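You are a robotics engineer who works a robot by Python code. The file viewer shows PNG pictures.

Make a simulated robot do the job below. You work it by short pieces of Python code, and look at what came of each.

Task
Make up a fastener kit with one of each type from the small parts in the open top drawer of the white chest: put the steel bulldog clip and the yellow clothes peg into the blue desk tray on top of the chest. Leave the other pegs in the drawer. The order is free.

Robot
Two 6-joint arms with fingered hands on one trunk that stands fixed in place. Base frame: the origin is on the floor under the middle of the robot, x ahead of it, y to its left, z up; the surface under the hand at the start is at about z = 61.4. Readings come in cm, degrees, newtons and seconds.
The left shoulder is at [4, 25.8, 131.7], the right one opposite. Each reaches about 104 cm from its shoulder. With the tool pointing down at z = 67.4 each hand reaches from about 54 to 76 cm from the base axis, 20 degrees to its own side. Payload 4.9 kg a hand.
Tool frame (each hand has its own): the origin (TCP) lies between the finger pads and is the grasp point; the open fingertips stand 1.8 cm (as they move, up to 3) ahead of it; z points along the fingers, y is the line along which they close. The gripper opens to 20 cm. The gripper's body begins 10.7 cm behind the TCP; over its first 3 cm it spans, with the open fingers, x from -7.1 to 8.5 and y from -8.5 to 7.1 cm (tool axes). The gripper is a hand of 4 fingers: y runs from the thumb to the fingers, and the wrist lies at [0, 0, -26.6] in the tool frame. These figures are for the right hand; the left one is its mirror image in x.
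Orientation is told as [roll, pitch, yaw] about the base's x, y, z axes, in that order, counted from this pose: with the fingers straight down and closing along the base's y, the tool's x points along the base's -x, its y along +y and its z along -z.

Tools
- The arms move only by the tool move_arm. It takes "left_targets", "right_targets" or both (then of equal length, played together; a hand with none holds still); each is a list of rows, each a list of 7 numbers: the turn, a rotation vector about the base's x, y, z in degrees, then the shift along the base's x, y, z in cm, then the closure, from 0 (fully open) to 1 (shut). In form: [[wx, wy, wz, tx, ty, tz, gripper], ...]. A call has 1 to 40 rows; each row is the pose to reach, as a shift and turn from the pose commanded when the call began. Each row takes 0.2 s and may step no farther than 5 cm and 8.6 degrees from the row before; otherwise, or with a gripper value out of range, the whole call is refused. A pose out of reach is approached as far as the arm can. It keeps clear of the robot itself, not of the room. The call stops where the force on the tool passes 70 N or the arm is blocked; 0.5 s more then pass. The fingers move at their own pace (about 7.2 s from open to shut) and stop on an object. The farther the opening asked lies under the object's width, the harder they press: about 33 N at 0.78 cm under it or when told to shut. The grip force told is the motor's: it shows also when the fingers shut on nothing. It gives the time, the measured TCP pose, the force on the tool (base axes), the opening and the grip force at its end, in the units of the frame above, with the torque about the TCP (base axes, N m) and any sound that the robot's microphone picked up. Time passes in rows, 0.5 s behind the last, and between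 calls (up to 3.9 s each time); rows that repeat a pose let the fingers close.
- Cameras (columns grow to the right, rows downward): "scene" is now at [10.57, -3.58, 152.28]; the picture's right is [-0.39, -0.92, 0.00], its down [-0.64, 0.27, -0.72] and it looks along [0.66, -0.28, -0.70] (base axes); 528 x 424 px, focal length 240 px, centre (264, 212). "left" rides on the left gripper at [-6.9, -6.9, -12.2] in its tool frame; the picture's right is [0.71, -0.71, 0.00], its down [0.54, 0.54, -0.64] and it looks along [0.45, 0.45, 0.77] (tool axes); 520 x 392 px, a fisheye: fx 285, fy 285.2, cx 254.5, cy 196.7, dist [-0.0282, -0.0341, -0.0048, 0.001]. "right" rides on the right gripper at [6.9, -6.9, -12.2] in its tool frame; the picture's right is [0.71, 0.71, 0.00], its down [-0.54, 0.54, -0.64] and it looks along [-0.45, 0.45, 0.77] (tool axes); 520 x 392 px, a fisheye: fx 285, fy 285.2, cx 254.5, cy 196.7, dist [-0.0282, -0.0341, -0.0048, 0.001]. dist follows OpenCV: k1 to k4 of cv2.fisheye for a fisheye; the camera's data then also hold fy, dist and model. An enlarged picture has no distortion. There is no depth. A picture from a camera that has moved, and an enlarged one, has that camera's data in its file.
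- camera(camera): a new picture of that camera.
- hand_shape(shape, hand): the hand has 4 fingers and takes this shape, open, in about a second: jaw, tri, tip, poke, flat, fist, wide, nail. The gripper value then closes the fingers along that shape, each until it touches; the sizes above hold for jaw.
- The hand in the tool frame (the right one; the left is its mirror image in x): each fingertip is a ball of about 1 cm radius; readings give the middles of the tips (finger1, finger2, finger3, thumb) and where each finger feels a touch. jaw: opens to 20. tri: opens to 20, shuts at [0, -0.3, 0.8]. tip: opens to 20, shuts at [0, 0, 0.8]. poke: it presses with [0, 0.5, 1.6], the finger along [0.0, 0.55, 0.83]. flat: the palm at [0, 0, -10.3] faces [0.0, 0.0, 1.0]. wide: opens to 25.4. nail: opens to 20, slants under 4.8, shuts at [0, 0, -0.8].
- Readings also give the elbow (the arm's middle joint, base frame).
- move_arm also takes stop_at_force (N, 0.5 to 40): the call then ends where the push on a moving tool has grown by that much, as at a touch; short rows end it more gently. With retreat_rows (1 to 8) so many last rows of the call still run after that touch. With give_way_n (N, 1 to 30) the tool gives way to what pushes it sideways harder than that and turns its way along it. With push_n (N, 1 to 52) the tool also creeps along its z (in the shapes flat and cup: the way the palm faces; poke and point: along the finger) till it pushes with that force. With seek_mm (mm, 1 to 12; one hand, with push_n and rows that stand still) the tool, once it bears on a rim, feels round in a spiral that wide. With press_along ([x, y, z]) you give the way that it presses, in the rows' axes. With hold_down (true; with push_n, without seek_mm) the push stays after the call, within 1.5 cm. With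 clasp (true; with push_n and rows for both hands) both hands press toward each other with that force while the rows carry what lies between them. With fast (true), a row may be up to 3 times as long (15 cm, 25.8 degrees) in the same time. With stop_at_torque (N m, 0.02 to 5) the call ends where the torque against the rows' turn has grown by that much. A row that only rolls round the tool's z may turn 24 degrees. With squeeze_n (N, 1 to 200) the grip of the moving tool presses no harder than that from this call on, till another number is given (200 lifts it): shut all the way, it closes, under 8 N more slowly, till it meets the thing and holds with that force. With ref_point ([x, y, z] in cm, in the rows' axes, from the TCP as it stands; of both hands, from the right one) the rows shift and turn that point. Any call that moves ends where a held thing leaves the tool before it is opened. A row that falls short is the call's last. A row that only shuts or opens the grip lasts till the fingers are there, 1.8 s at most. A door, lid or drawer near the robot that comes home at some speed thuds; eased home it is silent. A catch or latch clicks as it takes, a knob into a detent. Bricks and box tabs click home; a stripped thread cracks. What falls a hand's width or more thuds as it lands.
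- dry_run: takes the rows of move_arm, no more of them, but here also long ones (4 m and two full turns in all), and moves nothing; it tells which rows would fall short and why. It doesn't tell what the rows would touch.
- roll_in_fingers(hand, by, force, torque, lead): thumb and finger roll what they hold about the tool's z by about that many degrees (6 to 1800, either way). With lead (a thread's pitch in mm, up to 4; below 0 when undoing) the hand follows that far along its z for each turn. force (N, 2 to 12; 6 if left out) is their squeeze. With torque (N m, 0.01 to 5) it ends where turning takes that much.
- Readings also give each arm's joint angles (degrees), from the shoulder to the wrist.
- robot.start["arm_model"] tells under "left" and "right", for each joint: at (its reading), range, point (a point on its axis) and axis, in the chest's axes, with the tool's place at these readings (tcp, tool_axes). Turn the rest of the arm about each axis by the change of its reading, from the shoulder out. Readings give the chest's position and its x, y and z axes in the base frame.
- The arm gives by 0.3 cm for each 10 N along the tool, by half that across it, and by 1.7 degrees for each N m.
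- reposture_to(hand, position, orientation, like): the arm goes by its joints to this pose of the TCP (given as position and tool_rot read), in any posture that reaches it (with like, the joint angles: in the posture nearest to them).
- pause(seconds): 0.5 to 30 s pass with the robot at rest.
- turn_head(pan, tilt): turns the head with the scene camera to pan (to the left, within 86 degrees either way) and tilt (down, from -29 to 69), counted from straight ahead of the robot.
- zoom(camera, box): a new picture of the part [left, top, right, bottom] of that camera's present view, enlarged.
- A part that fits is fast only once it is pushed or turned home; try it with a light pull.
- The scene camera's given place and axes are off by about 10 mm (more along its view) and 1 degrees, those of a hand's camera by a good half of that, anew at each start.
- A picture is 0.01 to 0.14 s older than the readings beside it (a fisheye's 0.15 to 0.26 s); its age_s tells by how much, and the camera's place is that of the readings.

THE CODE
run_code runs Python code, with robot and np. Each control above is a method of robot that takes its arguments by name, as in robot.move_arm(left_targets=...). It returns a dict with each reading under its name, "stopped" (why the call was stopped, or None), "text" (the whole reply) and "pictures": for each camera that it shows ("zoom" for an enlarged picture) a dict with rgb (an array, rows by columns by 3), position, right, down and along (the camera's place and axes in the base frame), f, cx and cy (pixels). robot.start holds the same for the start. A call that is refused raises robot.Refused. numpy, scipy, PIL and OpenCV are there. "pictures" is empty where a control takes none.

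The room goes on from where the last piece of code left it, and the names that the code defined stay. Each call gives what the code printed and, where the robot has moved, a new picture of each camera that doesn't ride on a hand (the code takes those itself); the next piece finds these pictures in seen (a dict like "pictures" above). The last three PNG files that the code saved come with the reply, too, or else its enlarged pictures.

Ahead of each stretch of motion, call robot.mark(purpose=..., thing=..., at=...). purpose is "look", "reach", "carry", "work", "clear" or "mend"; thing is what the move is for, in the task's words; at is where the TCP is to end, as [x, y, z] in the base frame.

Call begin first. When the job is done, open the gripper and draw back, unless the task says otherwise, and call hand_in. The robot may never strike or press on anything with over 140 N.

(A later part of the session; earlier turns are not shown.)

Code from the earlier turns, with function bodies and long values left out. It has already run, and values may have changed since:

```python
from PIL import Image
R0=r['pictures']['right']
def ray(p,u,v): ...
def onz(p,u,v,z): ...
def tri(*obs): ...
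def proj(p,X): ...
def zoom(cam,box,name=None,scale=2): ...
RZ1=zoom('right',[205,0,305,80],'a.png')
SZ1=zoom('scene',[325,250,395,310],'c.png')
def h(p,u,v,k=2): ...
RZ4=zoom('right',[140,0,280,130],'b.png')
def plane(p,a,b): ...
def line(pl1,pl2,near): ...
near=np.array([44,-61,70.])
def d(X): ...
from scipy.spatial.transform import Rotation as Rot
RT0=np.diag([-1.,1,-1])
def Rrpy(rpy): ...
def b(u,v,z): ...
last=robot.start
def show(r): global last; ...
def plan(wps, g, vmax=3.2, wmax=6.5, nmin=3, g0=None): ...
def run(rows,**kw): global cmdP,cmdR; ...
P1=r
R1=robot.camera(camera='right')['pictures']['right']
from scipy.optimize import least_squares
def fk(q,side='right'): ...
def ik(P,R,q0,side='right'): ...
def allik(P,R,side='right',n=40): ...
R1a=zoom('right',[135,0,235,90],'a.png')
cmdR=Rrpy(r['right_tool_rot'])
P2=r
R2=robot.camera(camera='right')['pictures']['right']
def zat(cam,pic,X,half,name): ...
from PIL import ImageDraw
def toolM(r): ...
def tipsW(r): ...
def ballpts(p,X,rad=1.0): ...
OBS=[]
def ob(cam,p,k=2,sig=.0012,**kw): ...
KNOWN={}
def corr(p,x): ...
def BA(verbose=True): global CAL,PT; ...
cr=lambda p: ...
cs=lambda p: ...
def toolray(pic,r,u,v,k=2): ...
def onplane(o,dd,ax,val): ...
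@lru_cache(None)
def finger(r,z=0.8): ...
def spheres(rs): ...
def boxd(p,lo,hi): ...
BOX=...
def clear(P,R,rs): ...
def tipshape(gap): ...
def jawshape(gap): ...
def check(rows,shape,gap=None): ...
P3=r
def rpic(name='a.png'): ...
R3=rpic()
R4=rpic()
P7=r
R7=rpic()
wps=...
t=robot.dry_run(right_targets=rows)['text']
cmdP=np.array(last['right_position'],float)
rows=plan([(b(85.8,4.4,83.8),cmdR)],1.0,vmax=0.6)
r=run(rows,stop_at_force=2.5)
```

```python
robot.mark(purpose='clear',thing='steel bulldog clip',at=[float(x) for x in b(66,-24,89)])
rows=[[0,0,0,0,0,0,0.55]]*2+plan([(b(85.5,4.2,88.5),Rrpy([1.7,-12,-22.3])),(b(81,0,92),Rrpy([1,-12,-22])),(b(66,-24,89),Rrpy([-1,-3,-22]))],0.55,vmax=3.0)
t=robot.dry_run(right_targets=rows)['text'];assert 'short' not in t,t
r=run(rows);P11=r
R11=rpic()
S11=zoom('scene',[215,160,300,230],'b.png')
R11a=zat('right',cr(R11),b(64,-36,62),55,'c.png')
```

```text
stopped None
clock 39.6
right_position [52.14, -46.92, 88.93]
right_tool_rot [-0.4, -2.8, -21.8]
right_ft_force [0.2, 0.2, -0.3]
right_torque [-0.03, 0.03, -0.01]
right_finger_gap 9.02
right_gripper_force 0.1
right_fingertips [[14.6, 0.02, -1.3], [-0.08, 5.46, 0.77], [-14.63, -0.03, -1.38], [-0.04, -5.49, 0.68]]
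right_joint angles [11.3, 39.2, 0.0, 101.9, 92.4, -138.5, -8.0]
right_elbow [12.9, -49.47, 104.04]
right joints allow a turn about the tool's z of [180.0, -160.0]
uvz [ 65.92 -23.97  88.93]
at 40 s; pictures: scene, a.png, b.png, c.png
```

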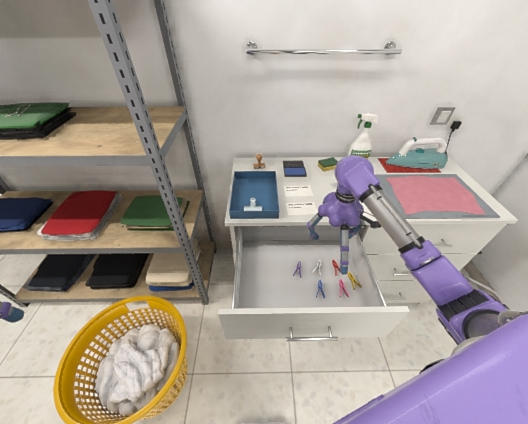

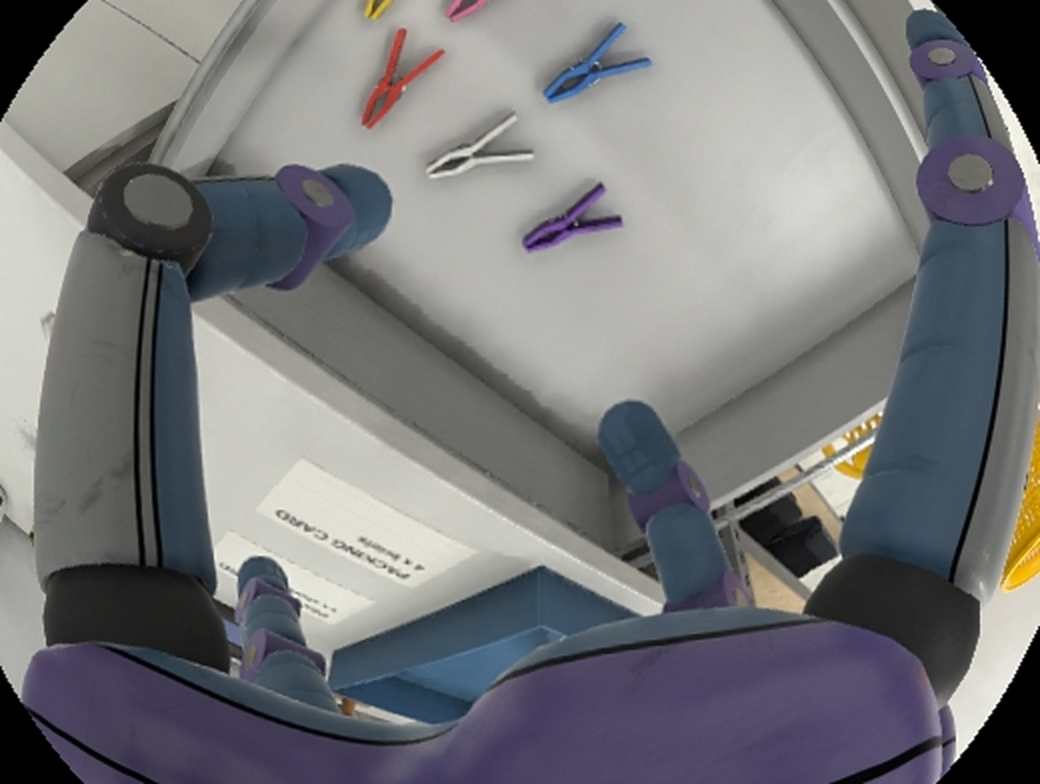

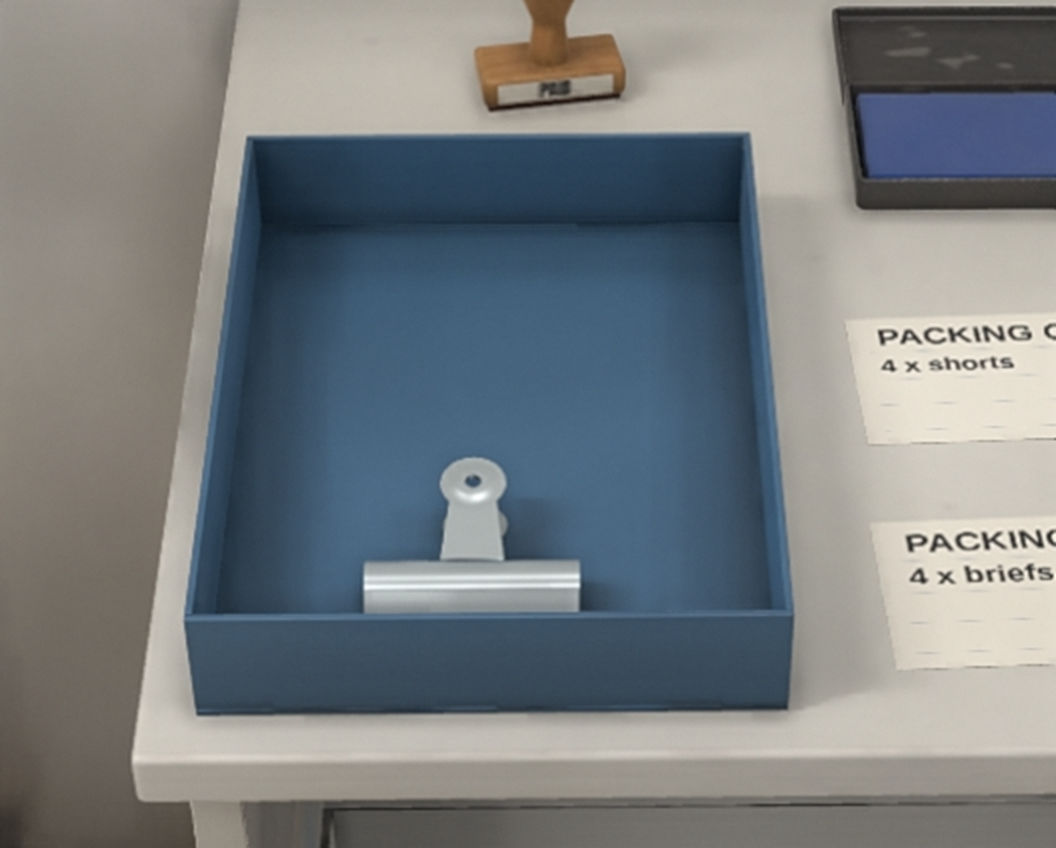

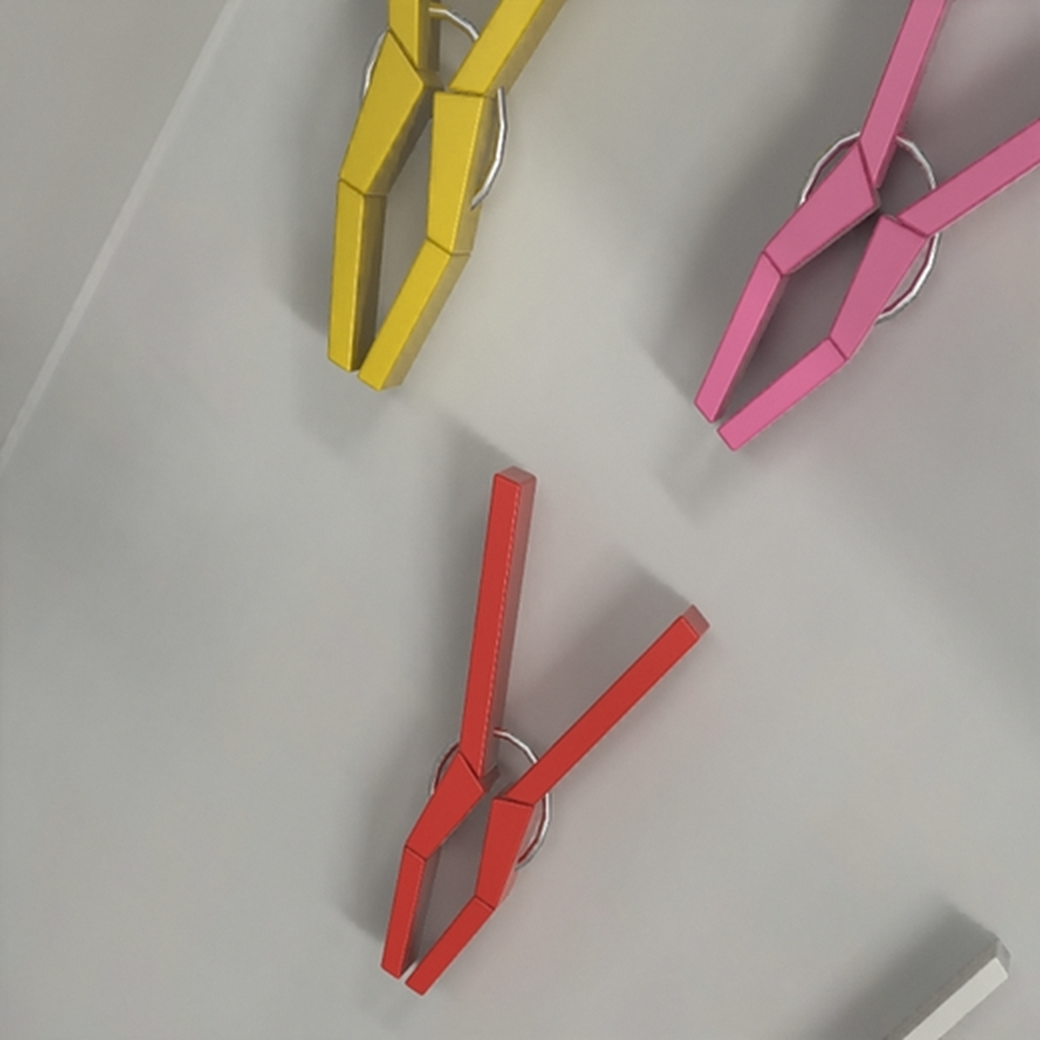

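```python
ob('r',R11a,y_tip=(355,374),y_piv=(428,81),p_tip=(715,426),r_tip=(403,981),r_l1=(507,480),r_l2=(690,627))
ob('r',R3,sig=.003,pu2=(293,92));ob('r',R4,sig=.003,pu2=(219,43));ob('r',R7,sig=.003,pu2=(168,53));ob('r',R11,sig=.003,pu2=(620,222));ob('r',R2,sig=.003,pu2=(471,69))
BA(False)
for n in PT:
    if n[1]=='_' or n=='pu2':print(n,d(PT[n]))
print('wall floor',[d(onz(*h(cr(R11a),*a),61.42)) for a in [(231,0),(2,452)]],[d(onz(*h(cr(R1a),*a),61.42)) for a in [(218,40),(47,880)]],[d(onz(*h(cs(SZ1),*a),61.42)) for a in [(370,0),(637,797)]])
print('walltop',d(line(plane(cs(SZ1),(520,0),(820,797)),plane(cr(RZ4),(828,0),(395,868)),near)[0]))
zt=PT['y_piv'][2]
outl={'wl_out':(353,133),'wl_in':(372,135),'w_waist':(354,370),'w_in':(375,390),'w_mid':(321,467),'w_tip':(314,579),'f_tip':(348,590),'f_mid':(396,492),'f_waist':(414,396),'fl_out':(523,210),'fl_in':(507,199),'f_in':(396,394)}
OUT={n:d(onz(*h(cr(RZ1),*a),zt)) for n,a in outl.items()}
for n in OUT: print(n,OUT[n])
# peg height from leg end in scene picture
X=PT['y_legfree'];print([ (dz,2*proj(cs(SZ1),X-[0,0,dz])+.5) for dz in (0,.8,1,1.2)])
S11b=zoom('scene',[338,264,374,294],'a.png')
print([ (dz,2*proj(cs(S11b),X-[0,0,dz])+.5) for dz in (0,.8,1,1.2)])
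for n,a in dict(b_tip=(547,97),b_l1=(623,25),b_l2=(649,62),w_tip=(428,171),w_l1=(514,115),w_l2=(533,157),pu_tip=(526,247),pu_l1=(603,187)).items(): print(n,d(onz(*h(cr(R11),*a),zt)))
```

```text
{'r': array([ 0.03, -0.21,  0.58, -0.19,  0.82,  0.25]), 's': array([ 0.11,  0.1 , -0.13, -0.09, -0.57,  0.22])} rms 0.39493136995623734
[]
p_l1 [ 56.94 -33.88  62.01]
p_l2 [ 57.03 -30.63  61.97]
p_tip [ 64.44 -32.49  62.05]
pu2 [ 66.86 -12.95  61.99]
r_l1 [ 67.21 -34.37  61.93]
r_l2 [ 66.69 -31.17  61.87]
r_tip [ 74.33 -31.53  61.95]
w_l1 [ 66.72 -24.18  61.62]
w_tip [ 74.22 -25.62  61.92]
y_legfree [ 60.18 -37.23  61.99]
y_legwall [ 60.99 -40.34  62.12]
y_piv [ 64.31 -37.74  62.08]
y_tip [ 67.79 -36.76  61.99]
wall floor [array([ 65.67, -40.36,  61.42]), array([ 72.61, -40.32,  61.42])] [array([ 62.76, -40.21,  61.42]), array([ 80.87, -40.15,  61.42])] [array([ 80.03, -40.23,  61.42]), array([ 52.9 , -40.35,  61.42])]
walltop [ 63.64 -40.34  71.23]
wl_out [ 61.09 -40.5   62.08]
wl_in [ 60.9  -40.17  62.08]
w_waist [ 64.31 -38.41  62.08]
w_in [ 64.35 -37.86  62.08]
w_mid [ 66.14 -38.07  62.08]
w_tip [ 67.96 -37.11  62.08]
f_tip [ 67.71 -36.39  62.08]
f_mid [ 65.59 -36.52  62.08]
f_waist [ 63.96 -37.14  62.08]
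fl_out [ 60.13 -37.04  62.08]
fl_in [ 60.17 -37.4   62.08]
f_in [ 64.15 -37.46  62.08]
[(0, array([454.28, 543.22])), (0.8, array([446.99, 556.93])), (1, array([445.17, 560.33])), (1.2, array([443.37, 563.73]))]
[(0, array([494.52, 690.61])), (0.8, array([479.92, 718.01])), (1, array([476.29, 724.82])), (1.2, array([472.67, 731.6 ]))]
b_tip [ 64.03 -23.86  62.08]
b_l1 [ 56.55 -24.35  62.08]
b_l2 [ 57.04 -21.21  62.08]
w_tip [ 73.9  -25.91  62.08]
w_l1 [ 66.57 -24.47  62.08]
w_l2 [ 67.88 -21.31  62.08]
pu_tip [ 73.36 -16.46  62.08]
pu_l1 [ 65.82 -16.19  62.08]
at 40 s; pictures: a.png
```

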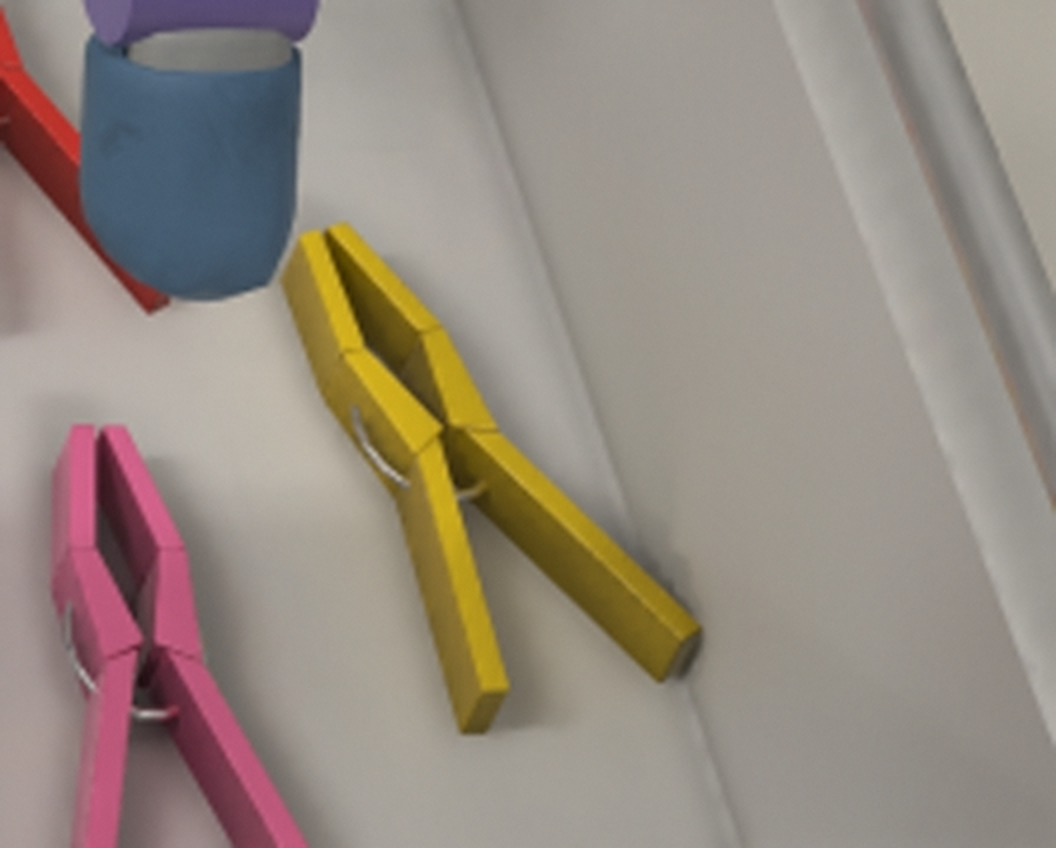

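```python
ZP={n:62.62 for n in PT if n[1]=='_' or n=='pu2'}
def BA(verbose=True):
    global CAL,PT
    names=sorted({o[0] for o in OBS if o[0] not in KNOWN and sum(1 for x in OBS if x[0]==o[0])>1})
    X0=np.array([tri(*[(o[2],o[3],o[4]) for o in OBS if o[0]==n])[0] for n in names])
    obs=[o for o in OBS if o[0] in names or o[0] in KNOWN]
    pre=[]
    for n,c,p,u,v,sg in obs:
        M=np.array([p['right'],p['down'],p['along']]).T;o,dd=ray(p,u,v);pre.append((M,o,M.T@dd))
    def f(x):
        cal={'r':x[:6],'s':x[6:12]};Rs={c:Rot.from_rotvec(cal[c][:3],degrees=True).as_matrix() for c in cal}
        P=dict(zip(names,x[12:].reshape(-1,3)));P.update(KNOWN);res=[x[:3]/.5,x[3:6]/.5,x[6:9]/.8,x[9:12]/1.0]
        for (n,c,p,u,v,sg),(M,o,dc) in zip(obs,pre):
            e=P[n]-(o+M@cal[c][3:]);res.append((e/np.linalg.norm(e)-M@Rs[c]@dc)/sg)
        res.append([(P[n][2]-ZP[n])/.15 for n in names if n in ZP])
        return np.concatenate(res)
    s_=least_squares(f,np.r_[np.zeros(12),X0.ravel()],loss='soft_l1',f_scale=2)
    CAL={'r':s_.x[:6],'s':s_.x[6:12]};PT=dict(zip(names,s_.x[12:].reshape(-1,3)))
    print(CAL,'rms',np.sqrt(np.mean(s_.fun**2)))
    rr=np.linalg.norm(s_.fun[12:12+3*len(obs)].reshape(-1,3),axis=1)
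    print([(o[0],o[1],round(x,1)) for o,x in zip(obs,rr) if x>1.5])
BA()
for n in ZP: print(n,d(PT[n]))
print('wall floor',[d(onz(*h(cr(R11a),*a),61.42)) for a in [(231,0),(2,452)]],[d(onz(*h(cr(R1a),*a),61.42)) for a in [(218,40),(47,880)]],[d(onz(*h(cs(SZ1),*a),61.42)) for a in [(370,0),(637,797)]])
print('left wall',d(onz(*h(cr(R3),705,463),61.42)),d(onz(*h(cr(R7),705,456),61.42)))
print('walltop',d(line(plane(cs(SZ1),(520,0),(820,797)),plane(cr(RZ4),(828,0),(395,868)),near)[0]))
print('rail',d(line(plane(cs(SZ1),(582,0),(889,797)),plane(cr(RZ4),(783,0),(369,850)),near)[0]))
zt=62.62
OUT={n:d(onz(*h(cr(RZ1),*a),zt)) for n,a in outl.items()}
piv=d(PT['y_piv'])[:2];ax=d(PT['y_tip'])[:2]-(d(PT['y_legfree'])+d(PT['y_legwall']))[:2]/2;ang0=np.arctan2(ax[1],ax[0]);print(piv,np.degrees(ang0))
def R2d(a): return np.array([[np.cos(a),-np.sin(a)],[np.sin(a),np.cos(a)]])
for n in OUT: print(n,OUT[n],R2d(-ang0)@(OUT[n][:2]-piv))
```

```text
{'r': array([ 0.01, -0.13,  0.45, -0.24,  0.94, -0.06]), 's': array([ 0.13,  0.07, -0.38, -0.05, -0.67, -0.1 ])} rms 0.48836822996702417
[('y_piv', 'r', np.float64(1.9)), ('r_l1', 'r', np.float64(1.5)), ('r_l2', 'r', np.float64(1.9)), ('k3', 'r', np.float64(3.0)), ('k1', 'r', np.float64(2.3)), ('k2', 'r', np.float64(3.0)), ('pu2', 'r', np.float64(1.6)), ('pu2', 'r', np.float64(2.4))]
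p_l1 [ 56.89 -34.    62.58]
p_l2 [ 56.99 -30.72  62.53]
p_tip [ 64.38 -32.57  62.57]
pu2 [ 66.74 -12.98  62.46]
r_l1 [ 67.12 -34.43  62.54]
r_l2 [ 66.59 -31.24  62.52]
r_tip [ 74.2  -31.58  62.55]
w_l1 [ 66.56 -24.3   62.53]
w_tip [ 74.07 -25.7   62.57]
y_legfree [ 60.12 -37.32  62.59]
y_legwall [ 60.95 -40.43  62.62]
y_piv [ 64.27 -37.8   62.59]
y_tip [ 67.72 -36.8   62.56]
wall floor [array([ 65.71, -40.53,  61.42]), array([ 72.7 , -40.47,  61.42])] [array([ 62.8 , -40.39,  61.42]), array([ 81.03, -40.29,  61.42])] [array([ 80.37, -40.49,  61.42]), array([ 53.11, -40.7 ,  61.42])]
left wall [69.19  9.62 61.42] [70.9   9.88 61.42]
walltop [ 63.64 -40.42  71.67]
rail [ 63.62 -41.27  73.44]
[ 64.27 -37.8 ] 16.158311583348016
wl_out [ 61.05 -40.58  62.62] [-3.86 -1.78]
wl_in [ 60.86 -40.26  62.62] [-3.96 -1.41]
w_waist [ 64.26 -38.49  62.62] [-0.2  -0.66]
w_in [ 64.29 -37.95  62.62] [-0.02 -0.15]
w_mid [ 66.08 -38.16  62.62] [ 1.64 -0.84]
w_tip [ 67.89 -37.19  62.62] [ 3.65 -0.42]
f_tip [ 67.64 -36.47  62.62] [3.61 0.34]
f_mid [ 65.53 -36.61  62.62] [1.55 0.8 ]
f_waist [ 63.9  -37.23  62.62] [-0.19  0.65]
fl_out [ 60.09 -37.14  62.62] [-3.83  1.8 ]
fl_in [ 60.13 -37.51  62.62] [-3.89  1.44]
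f_in [ 64.09 -37.55  62.62] [-0.1   0.29]
at 40 s; pictures: none, as the robot has not moved
```

```python
BOX['rwall']=([44,-41.7,60],[87,-40.45,71.7]);BOX['rrail']=([44,-41.8,72.9],[87,-40.75,74]);BOX['top']=([78.8,-110,80],[130,15.7,82.1])
Rp=Rrpy([4,0,-22])
def tcp_for(tipuvz,R,tool): return b(*tipuvz)-R.as_matrix()@RT0@np.array(tool)
tgt=tcp_for((64.4,-38.9,64.6),Rp,[0,-11,0.8])
rows=plan([(tcp_for((64.0,-37.3,77),Rp,[0,-11,0.8]),Rp),(tgt,Rp)],0.0,vmax=2.6)
ok=check(rows,jawshape)
assert ok
robot.mark(purpose='reach',thing='yellow clothes peg',at=[float(x) for x in tgt])
r=robot.hand_shape(shape='jaw',hand='right')
r=run(rows);P12=r
R12=rpic()
print([d(x) for x in tipsW(r)])
R12a=zat('right',cr(R12),b(64,-37,62),65,'b.png')
S12=zoom('scene',[315,235,395,305],'c.png')
```

```text
[ 65.8 -24.2  88.3] [(5.3, 'f3tip', 'top'), (11.3, 'f1tip', 'front'), (13.7, 'thtip', 'rrail')]
[ 65.4 -24.6  87. ] [(4.1, 'f3tip', 'top'), (10.3, 'f1tip', 'front'), (12.2, 'thtip', 'rrail')]
[ 64.9 -25.1  85. ] [(2.7, 'f3tip', 'top'), (8.9, 'f1tip', 'front'), (9.9, 'thtip', 'rrail')]
[ 64.3 -25.6  82.6] [(2.4, 'f3tip', 'top'), (7.3, 'thtip', 'rrail'), (7.7, 'f1tip', 'front')]
[ 64.  -26.1  80.2] [(2.8, 'f3tip', 'top'), (4.9, 'thtip', 'rrail'), (6.7, 'thtip', 'rwall')]
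[ 64.  -26.5  77.8] [(3.0, 'thtip', 'rrail'), (3.5, 'f32', 'top'), (4.4, 'thtip', 'rwall')]
[ 64.1 -26.8  75.3] [(2.0, 'thtip', 'rrail'), (2.4, 'thtip', 'rwall'), (4.2, 'f32', 'top')]
[ 64.1 -27.1  72.9] [(1.4, 'thtip', 'rwall'), (1.9, 'th2', 'rrail'), (5.3, 'f31', 'top')]
[ 64.2 -27.5  70.4] [(1.1, 'thtip', 'rwall'), (2.2, 'th2', 'rrail'), (6.2, 'f31', 'top')]
[ 64.3 -27.7  68.3] [(0.8, 'thtip', 'rwall'), (3.0, 'th1', 'rrail'), (6.4, 'f1tip', 'frontin')]
[ 64.4 -27.9  66.9] [(0.6, 'thtip', 'rwall'), (3.0, 'th1', 'rrail'), (6.5, 'f1tip', 'frontin')]
[ 64.4 -28.   66.2] [(0.6, 'thtip', 'rwall'), (3.2, 'th1', 'rrail'), (6.5, 'f1tip', 'frontin')]
every row is in reach
right fingertips at the last pose, as now bent (base frame): [[35.5, -44.7, 67.4], [51.2, -44.9, 65.7], [62.7, -55.5, 67.3], [47.1, -55.0, 64.9]]
stopped None
clock 43.4
right_position [49.02, -49.86, 66.0]
right_tool_rot [4.4, 0.3, -21.8]
right_ft_force [0.3, 0.5, 0.0]
right_torque [-0.02, 0.01, 0.0]
right_finger_gap 19.9
right_gripper_force 0.0
right_fingertips [[10.99, 0.08, 0.8], [0.03, 10.94, 0.85], [-11.0, 0.03, 0.78], [0.05, -10.96, 0.8]]
right_joint angles [4.6, 31.5, 0.0, 76.3, 66.2, -98.5, -45.7]
right_elbow [9.73, -45.64, 99.96]
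right joints allow a turn about the tool's z of [210.0, -120.0]
uvz [ 64.13 -27.87  66.  ]
[array([ 53.13, -27.76,  65.27]), array([ 64.06, -16.89,  65.99]), array([ 75.12, -27.74,  65.17]), array([ 64.11, -38.73,  64.36])]
at 43 s; pictures: scene, a.png, b.png, c.png
```

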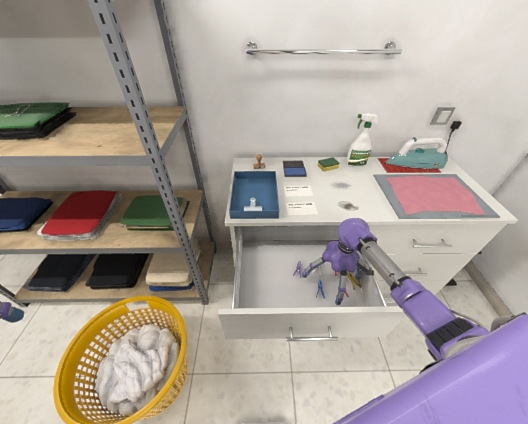

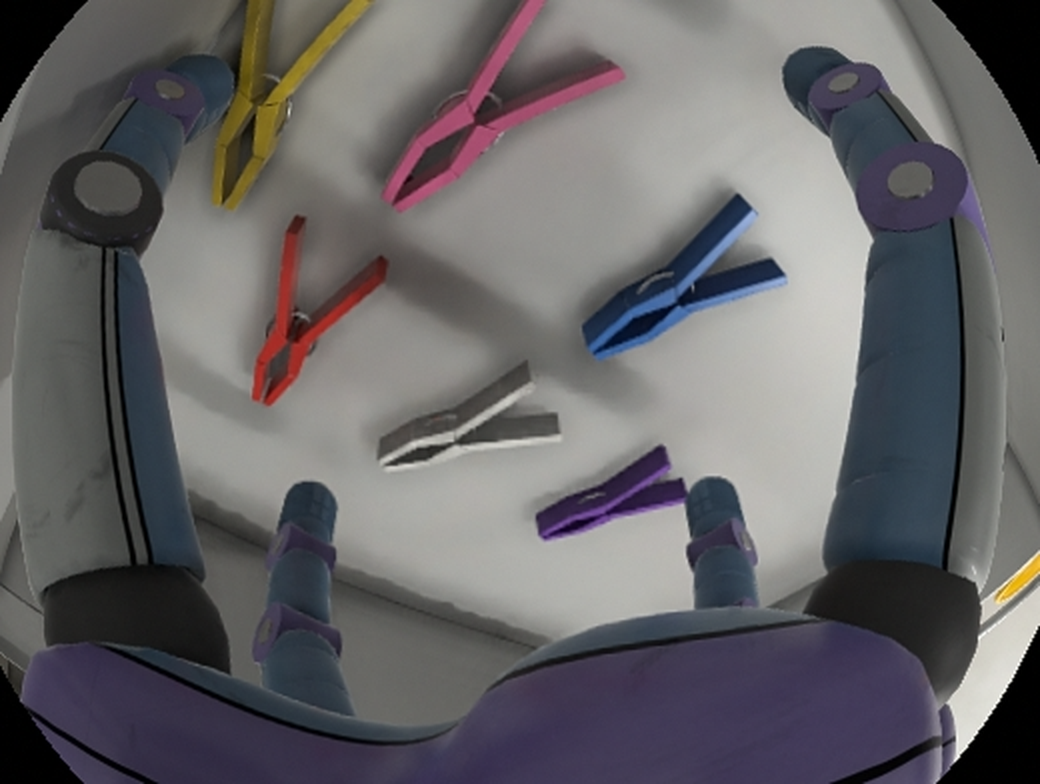

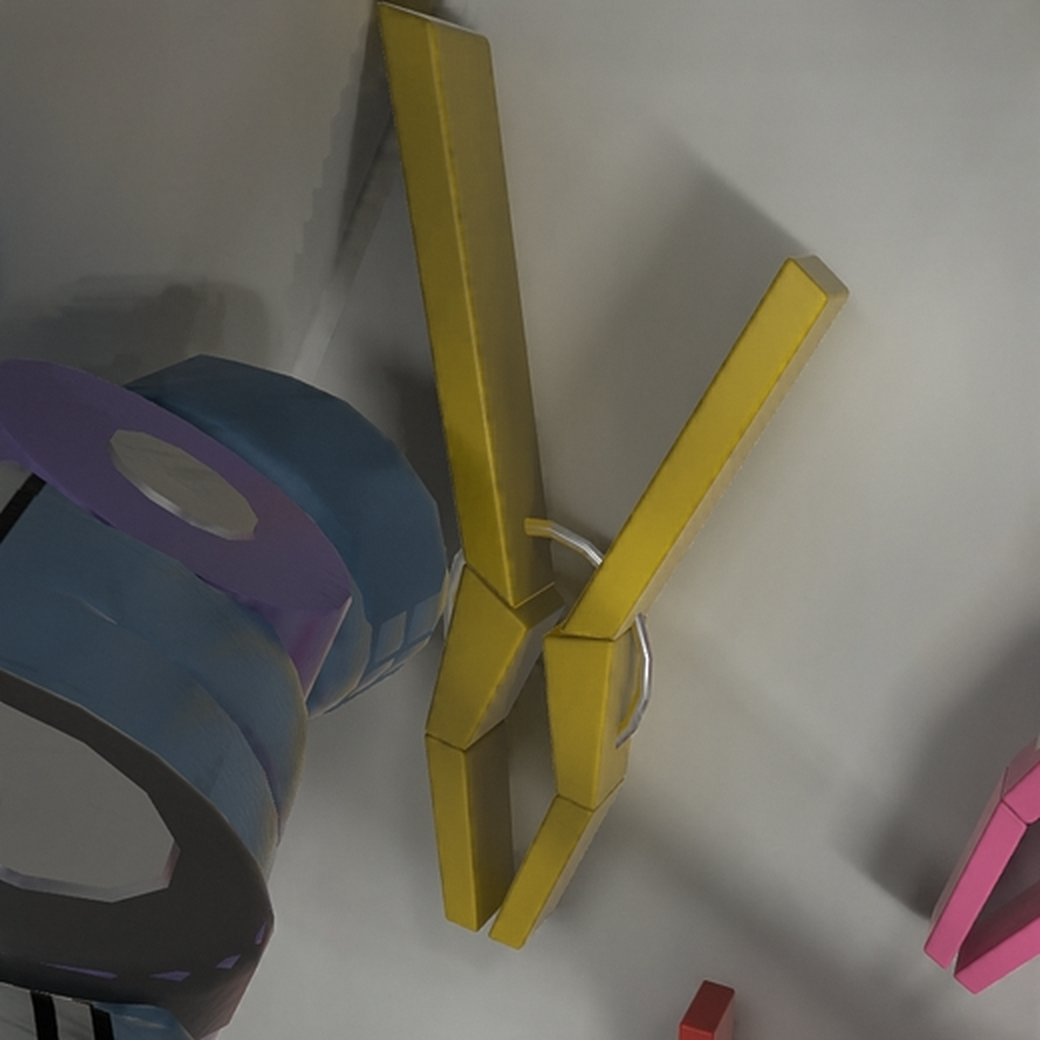

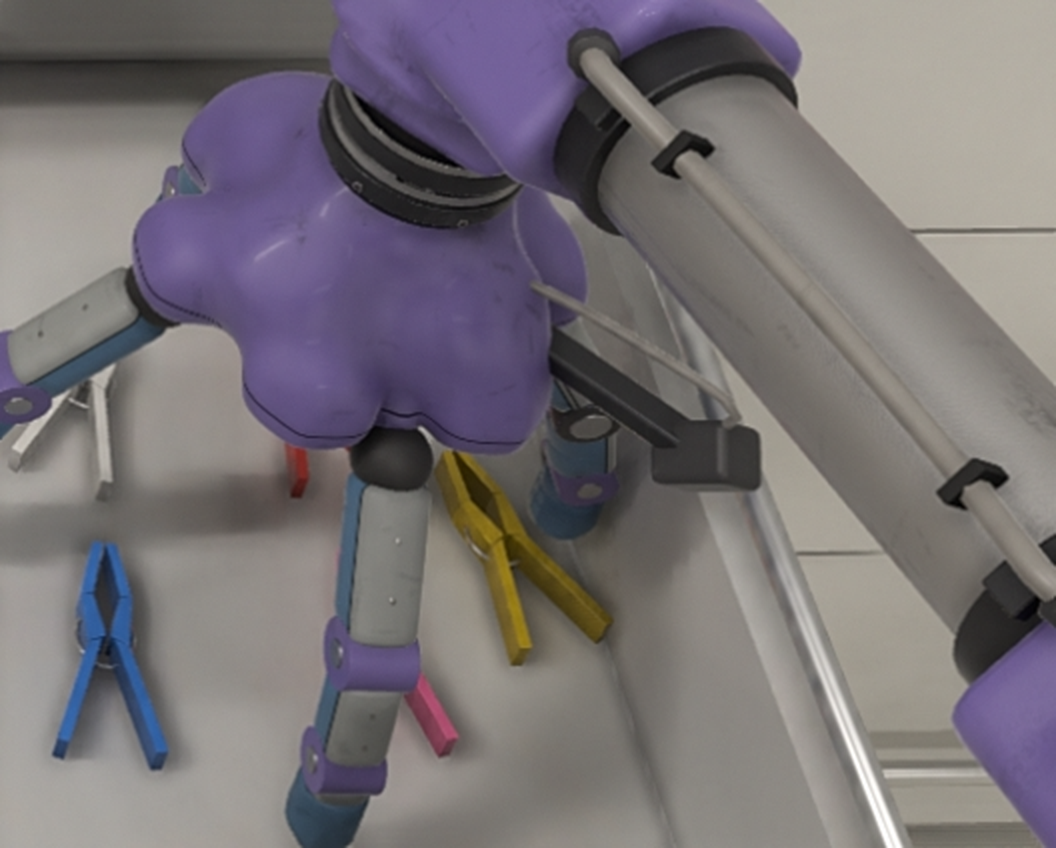

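```python
for n,a in dict(y_tip=(483,934),y_piv=(537,629),y_legfree=(809,277),y_legwall=(404,12),p_tip=(951,970),r_l1=(695,1033)).items():
    print(n,d(PT[n]),d(onz(*h(cr(R12a),*a),62.6)));ob('r',R12a,sig=.003,**{n:a})
ob('r',R12,sig=.004,r_tip=(262,403),p_l2=(623,73),w_tip=(385,467))
print('wall',d(onz(*h(cr(R12a),300,360),61.42)),d(onz(*h(cr(R12a),380,3),62.6)))
print('thumb pred',2*proj(cr(R12a),tipsW(P12)[3])+.5,2*proj(cs(S12),tipsW(P12)[3])+.5)
BA()
for n in ZP: print(n,d(PT[n]))
print('wall',d(onz(*h(cr(R12a),300,360),61.42)),d(onz(*h(cr(R12a),380,3),62.6)))
half=np.array([(3.63,0.38),(1.6,0.82),(-0.2,0.655),(-3.85,1.79),(-3.92,1.42),(-0.1,0.29)])
POLY=np.vstack([half,half[::-1]*[1,-1]])
def closest(poly,p):
    best=None
    for i in range(len(poly)):
        a,c=poly[i],poly[(i+1)%len(poly)];t=np.clip((p-a)@(c-a)/((c-a)@(c-a)),0,1);q=a+t*(c-a);dd=np.linalg.norm(p-q)
        if best is None or dd<best[0]: best=(dd,q)
    return best
def sim(pose,path,rho=2.2,mu=.6,rad=1.05):
    x=np.array(pose[:2],float);a=np.radians(pose[2]);com=np.array([-.2,0])
    for p0,p1 in zip(path[:-1],path[1:]):
        for t in np.linspace(0,1,60):
            p=np.array(p0)*(1-t)+np.array(p1)*t
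            for it in range(20):
                pl=R2d(-a)@(p-x);dd,q=closest(POLY,pl)
                if dd>rad-1e-3: break
                n=(q-pl)/dd;tt=np.array([-n[1],n[0]]);c=q-com;J=np.array([[1,0,-c[1]],[0,1,c[0]]]);Mi=np.diag([1,1,1/rho**2]);A=J@Mi@J.T
                vp=R2d(-a)@(np.array(p1)-np.array(p0));f=np.linalg.solve(A,vp) if vp@n>1e-6 and t>0 else n
                if f@n<=0 or abs(f@tt)>mu*(f@n): f=n+mu*np.sign(f@tt)*tt
                k=min(rad-dd,.03)/(n@A@f);tw=Mi@J.T@f*k
                cw=x+R2d(a)@(com+tw[:2]);a+=tw[2];x=cw-R2d(a)@com
    return np.r_[x,np.degrees(a)].round(2)
piv=d(PT['y_piv'])[:2]
for u0 in (64.0,64.3,64.6):
  for du in (-.4,-.9,-1.4):
    print(u0,du,[sim([*piv,16.1],[(u0,-39.35),(u0+du,-37.75)],rho=rho) for rho in (1.9,2.6)])
```

```text
y_tip [ 67.72 -36.8   62.56] [ 68.14 -36.94  62.6 ]
y_piv [ 64.27 -37.8   62.59] [ 64.66 -37.91  62.6 ]
y_legfree [ 60.12 -37.32  62.59] [ 60.34 -37.43  62.6 ]
y_legwall [ 60.95 -40.43  62.62] [ 61.24 -40.59  62.6 ]
p_tip [ 64.38 -32.57  62.57] [ 64.69 -32.64  62.6 ]
r_l1 [ 67.12 -34.43  62.54] [ 67.58 -34.49  62.6 ]
wall [ 64.53 -40.74  61.42] [ 61.32 -40.75  62.6 ]
thumb pred [406.61 547.86] [548.36 512.78]
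{'r': array([-0.28, -0.12,  0.07, -0.32,  0.74,  0.05]), 's': array([ 0.43, -0.05, -0.67,  0.18, -0.17,  0.05])} rms 0.5903523298946842
[('y_tip', 'r', np.float64(1.5)), ('y_piv', 'r', np.float64(2.2)), ('r_l1', 'r', np.float64(1.9)), ('r_l2', 'r', np.float64(1.9)), ('w_l1', 'r', np.float64(1.7)), ('k3', 'r', np.float64(3.8)), ('k2', 'r', np.float64(2.6)), ('y_tip', 'r', np.float64(1.9)), ('p_tip', 'r', np.float64(1.6)), ('r_tip', 'r', np.float64(1.9)), ('r_l1', 'r', np.float64(1.8)), ('pu2', 'r', np.float64(1.7)), ('pu2', 'r', np.float64(2.4)), ('y_tip', 'r', np.float64(2.1)), ('y_piv', 'r', np.float64(1.6)), ('r_l1', 'r', np.float64(2.2)), ('r_tip', 'r', np.float64(1.5))]
p_l1 [ 57.24 -34.17  62.56]
p_l2 [ 57.3  -30.89  62.48]
p_tip [ 64.68 -32.68  62.55]
pu2 [ 66.85 -13.05  62.36]
r_l1 [ 67.43 -34.5   62.66]
r_l2 [ 66.87 -31.32  62.52]
r_tip [ 74.46 -31.63  62.63]
w_l1 [ 66.83 -24.42  62.52]
w_tip [ 74.32 -25.76  62.62]
y_legfree [ 60.45 -37.48  62.58]
y_legwall [ 61.32 -40.58  62.64]
y_piv [ 64.6  -37.89  62.66]
y_tip [ 68.03 -36.88  62.65]
wall [ 64.6  -40.75  61.42] [ 61.41 -40.76  62.6 ]
64.0 -0.4 [array([ 64.19, -36.02,  -8.3 ]), array([ 64.08, -35.89,   1.06])]
64.0 -0.9 [array([ 63.71, -36.08, -13.03]), array([ 63.59, -35.94,  -2.09])]
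64.0 -1.4 [array([ 63.28, -36.13, -17.12]), array([ 63.11, -35.99,  -5.08])]
64.3 -0.4 [array([ 64.12, -36.  ,  -1.04]), array([ 64.04, -35.93,   5.73])]
64.3 -0.9 [array([ 63.68, -36.05,  -6.15]), array([ 63.59, -35.97,   2.48])]
64.3 -1.4 [array([ 63.27, -36.07, -10.22]), array([ 63.13, -35.99,  -0.63])]
64.6 -0.4 [array([ 64.1 , -36.03,   6.08]), array([ 64.06, -36.  ,  10.02])]
64.6 -0.9 [array([ 63.62, -36.03,   4.73]), array([ 63.6 , -36.02,   6.96])]
64.6 -1.4 [array([ 63.31, -36.03,  -0.98]), array([ 63.14, -36.03,   4.17])]
at 43 s; pictures: none, as the robot has not moved
```

```python
print(d(onz(*h(cr(R12a),262,555),64.36)),d(onz(*h(cs(S12),566,505),64.36)),d(tri(h(cr(R12a),262,555),h(cs(S12),566,505))[0]))
print('peg by scene',d(onz(*h(cs(S12),507,538),62.62)))
TZ2=[]
for i,n in zip((3,0,2),'abc'):
    X=tipsW(P12)[i];p=zat('right',cr(R12),X,45,n+'.png');TZ2.append(p)
    im=Image.open(n+'.png');dr=ImageDraw.Draw(im)
    dr.line([tuple(2*x+.5) for x in ballpts(cr(p),X)],fill='red')
    o=np.array(P12['right_fingertips'][i]);o[2]=0;o=toolM(P12)@o/np.linalg.norm(o)
    dr.line([tuple(2*x+.5) for x in ballpts(cr(p),X+.5*o,1.1)],fill='lime');im.save(n+'.png');print(2*proj(cr(p),X)+.5,2*proj(cr(p),X+.5*o)+.5)
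```

```text
[ 65.05 -39.61  64.36] [ 64.76 -39.54  64.36] [ 65.38 -39.89  63.51]
peg by scene [ 64.52 -37.91  62.62]
[682.06 686.63] [621.28 634.64]
[327.53 700.24] [382.35 656.41]
[577.02 474.29] [542.88 502.11]
at 43 s; pictures: a.png, b.png, c.png
```

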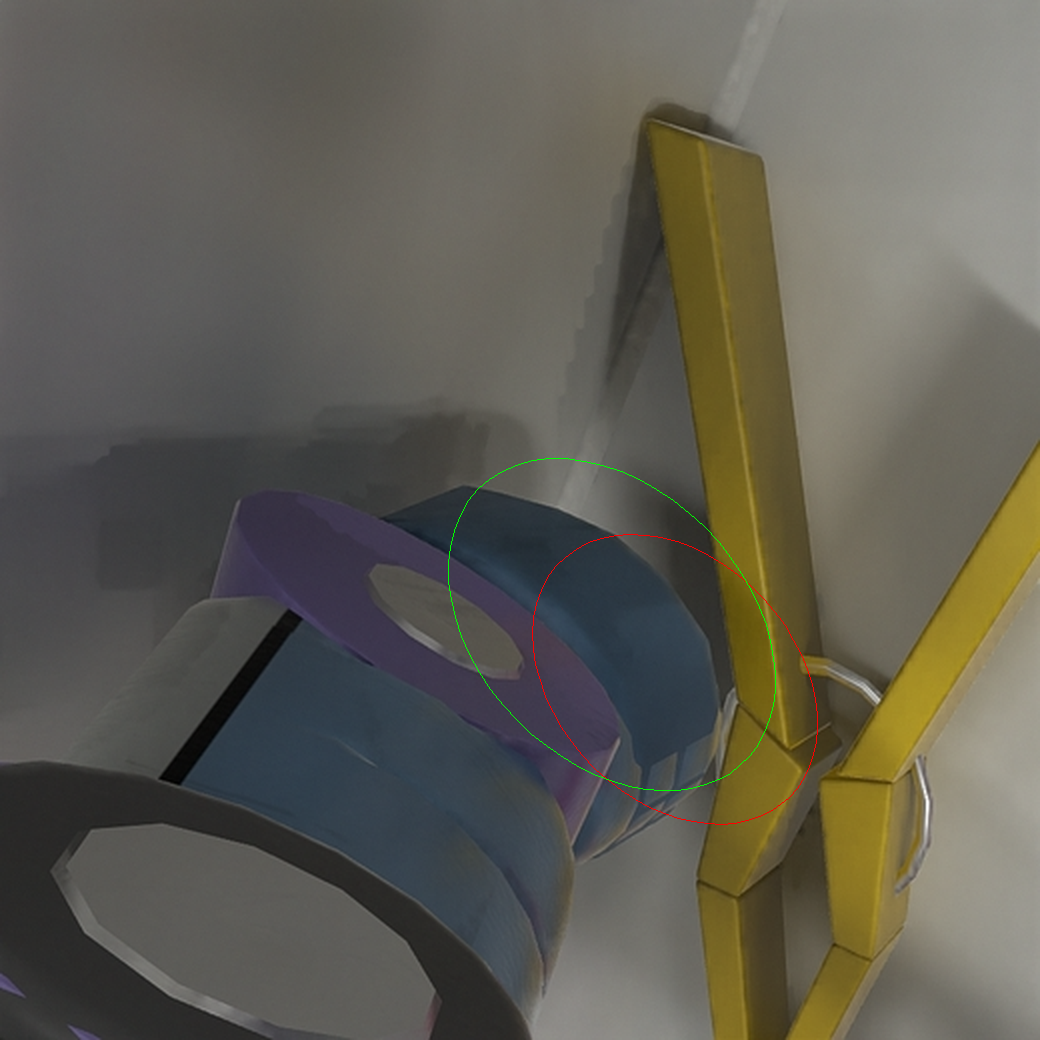

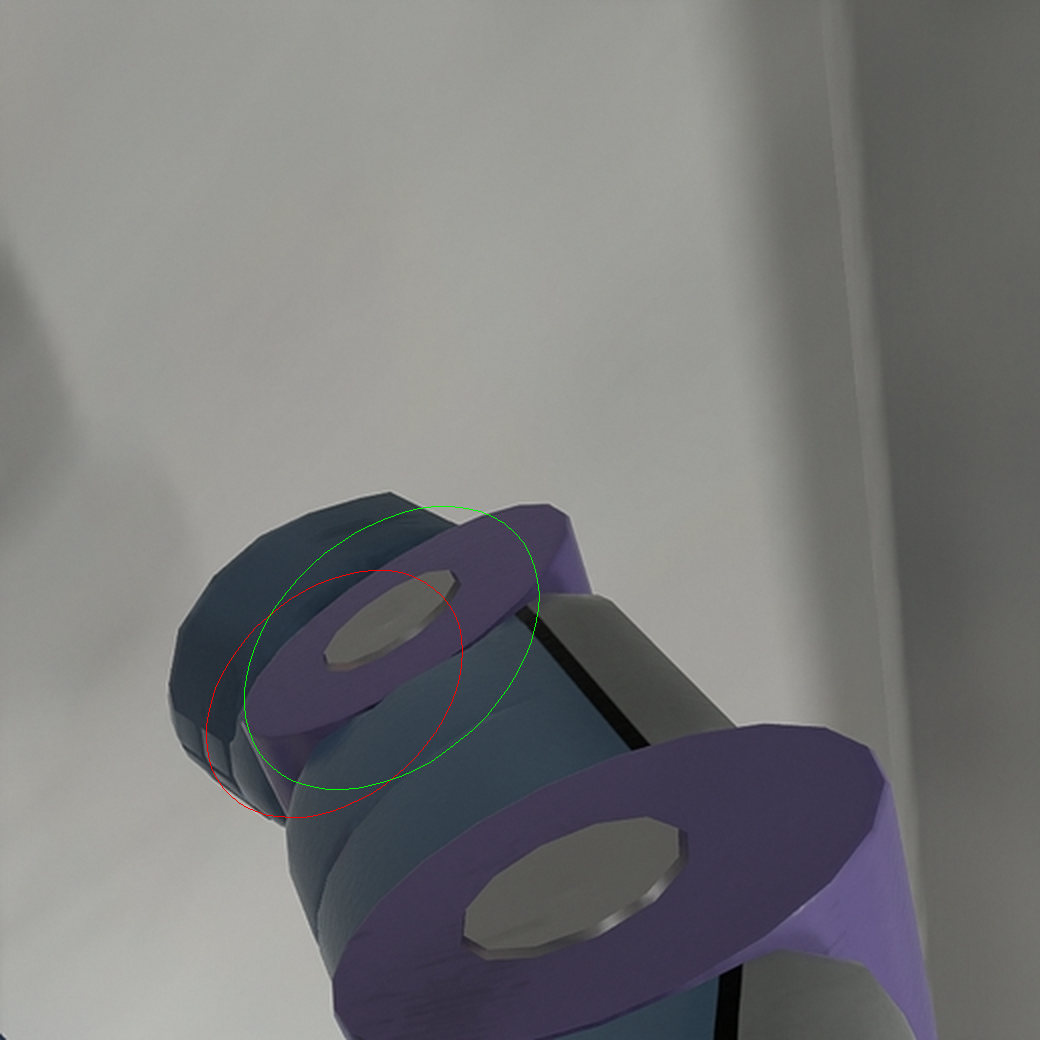

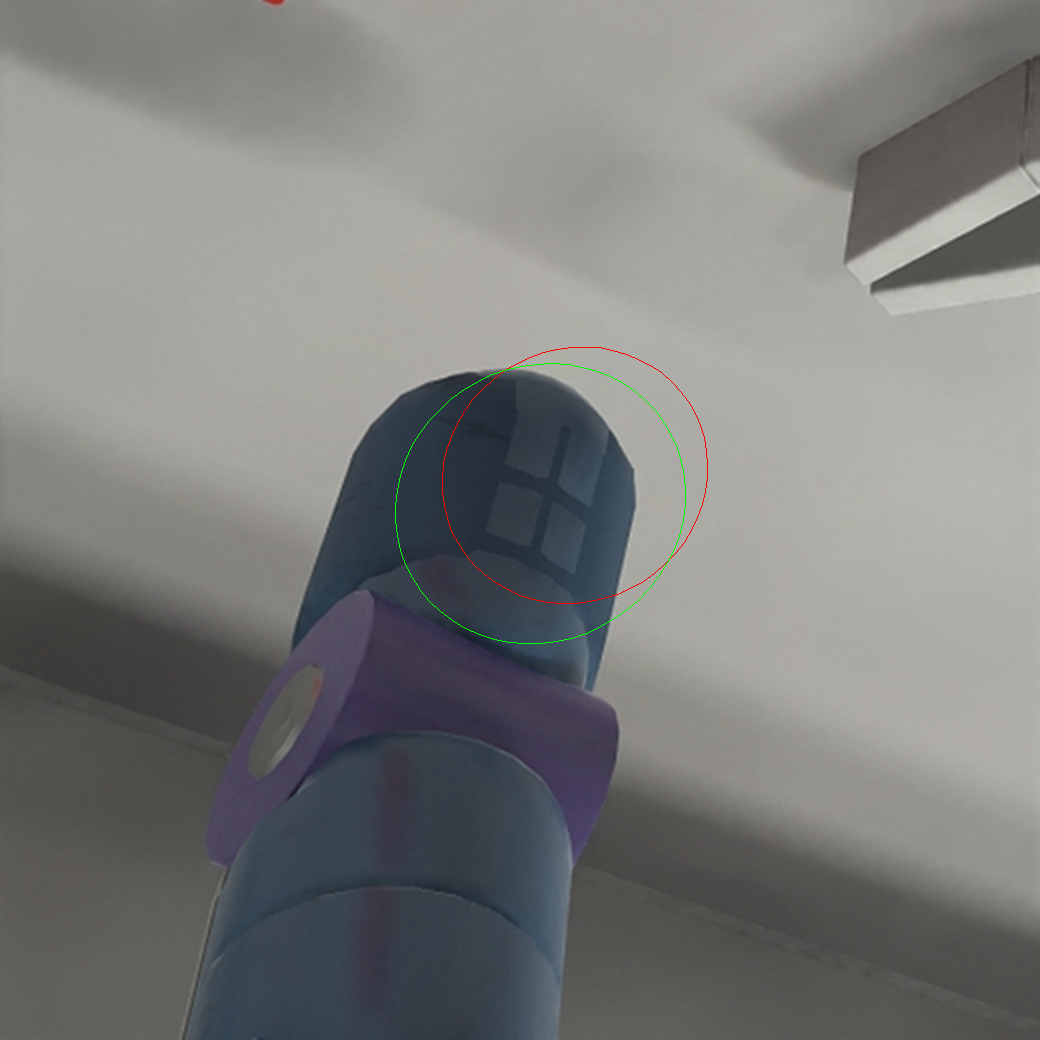

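```python
for nm,P,pic in [('0',robot.start,R0),('1',P1,R1),('2',P2,R2),('3',P3,R3),('7',P7,R7),('11',P11,R11),('12',P12,R12),('12z',P12,TZ2[0])]:
    M=toolM(P);print(nm,M.T@(pic['position']-np.array(P['right_position'])),np.round(M.T@pic['along'],4).tolist(),np.round(M.T@pic['right'],4).tolist())
c=robot.camera(camera='right');print(c['text'])
print('cmd',d(cmdP))
```

```text
0 [  6.75  -6.99 -12.29] [-0.4552, 0.4548, 0.7655] [0.7061, 0.7082, -0.0008]
1 [  7.02  -6.95 -12.21] [-0.4555, 0.454, 0.7658] [0.7065, 0.7077, 0.0006]
2 [  6.98  -6.71 -12.08] [-0.4549, 0.4551, 0.7655] [0.7068, 0.7075, -0.0006]
3 [  6.9   -7.   -11.91] [-0.456, 0.4555, 0.7647] [0.7073, 0.707, 0.0007]
7 [  7.08  -6.79 -12.18] [-0.454, 0.455, 0.7661] [0.7078, 0.7065, -0.0003]
11 [  6.8   -6.74 -12.1 ] [-0.4537, 0.4541, 0.7669] [0.7068, 0.7074, -0.0009]
12 [  6.78  -7.09 -12.17] [-0.4555, 0.4557, 0.7647] [0.7078, 0.7063, 0.0008]
12z [  6.78  -7.09 -12.17] [-0.4555, 0.4557, 0.7647] [0.7078, 0.7063, 0.0008]
taken
cmd [ 64.4  -27.98  66.17]
at 43 s; pictures: none, as the robot has not moved
```

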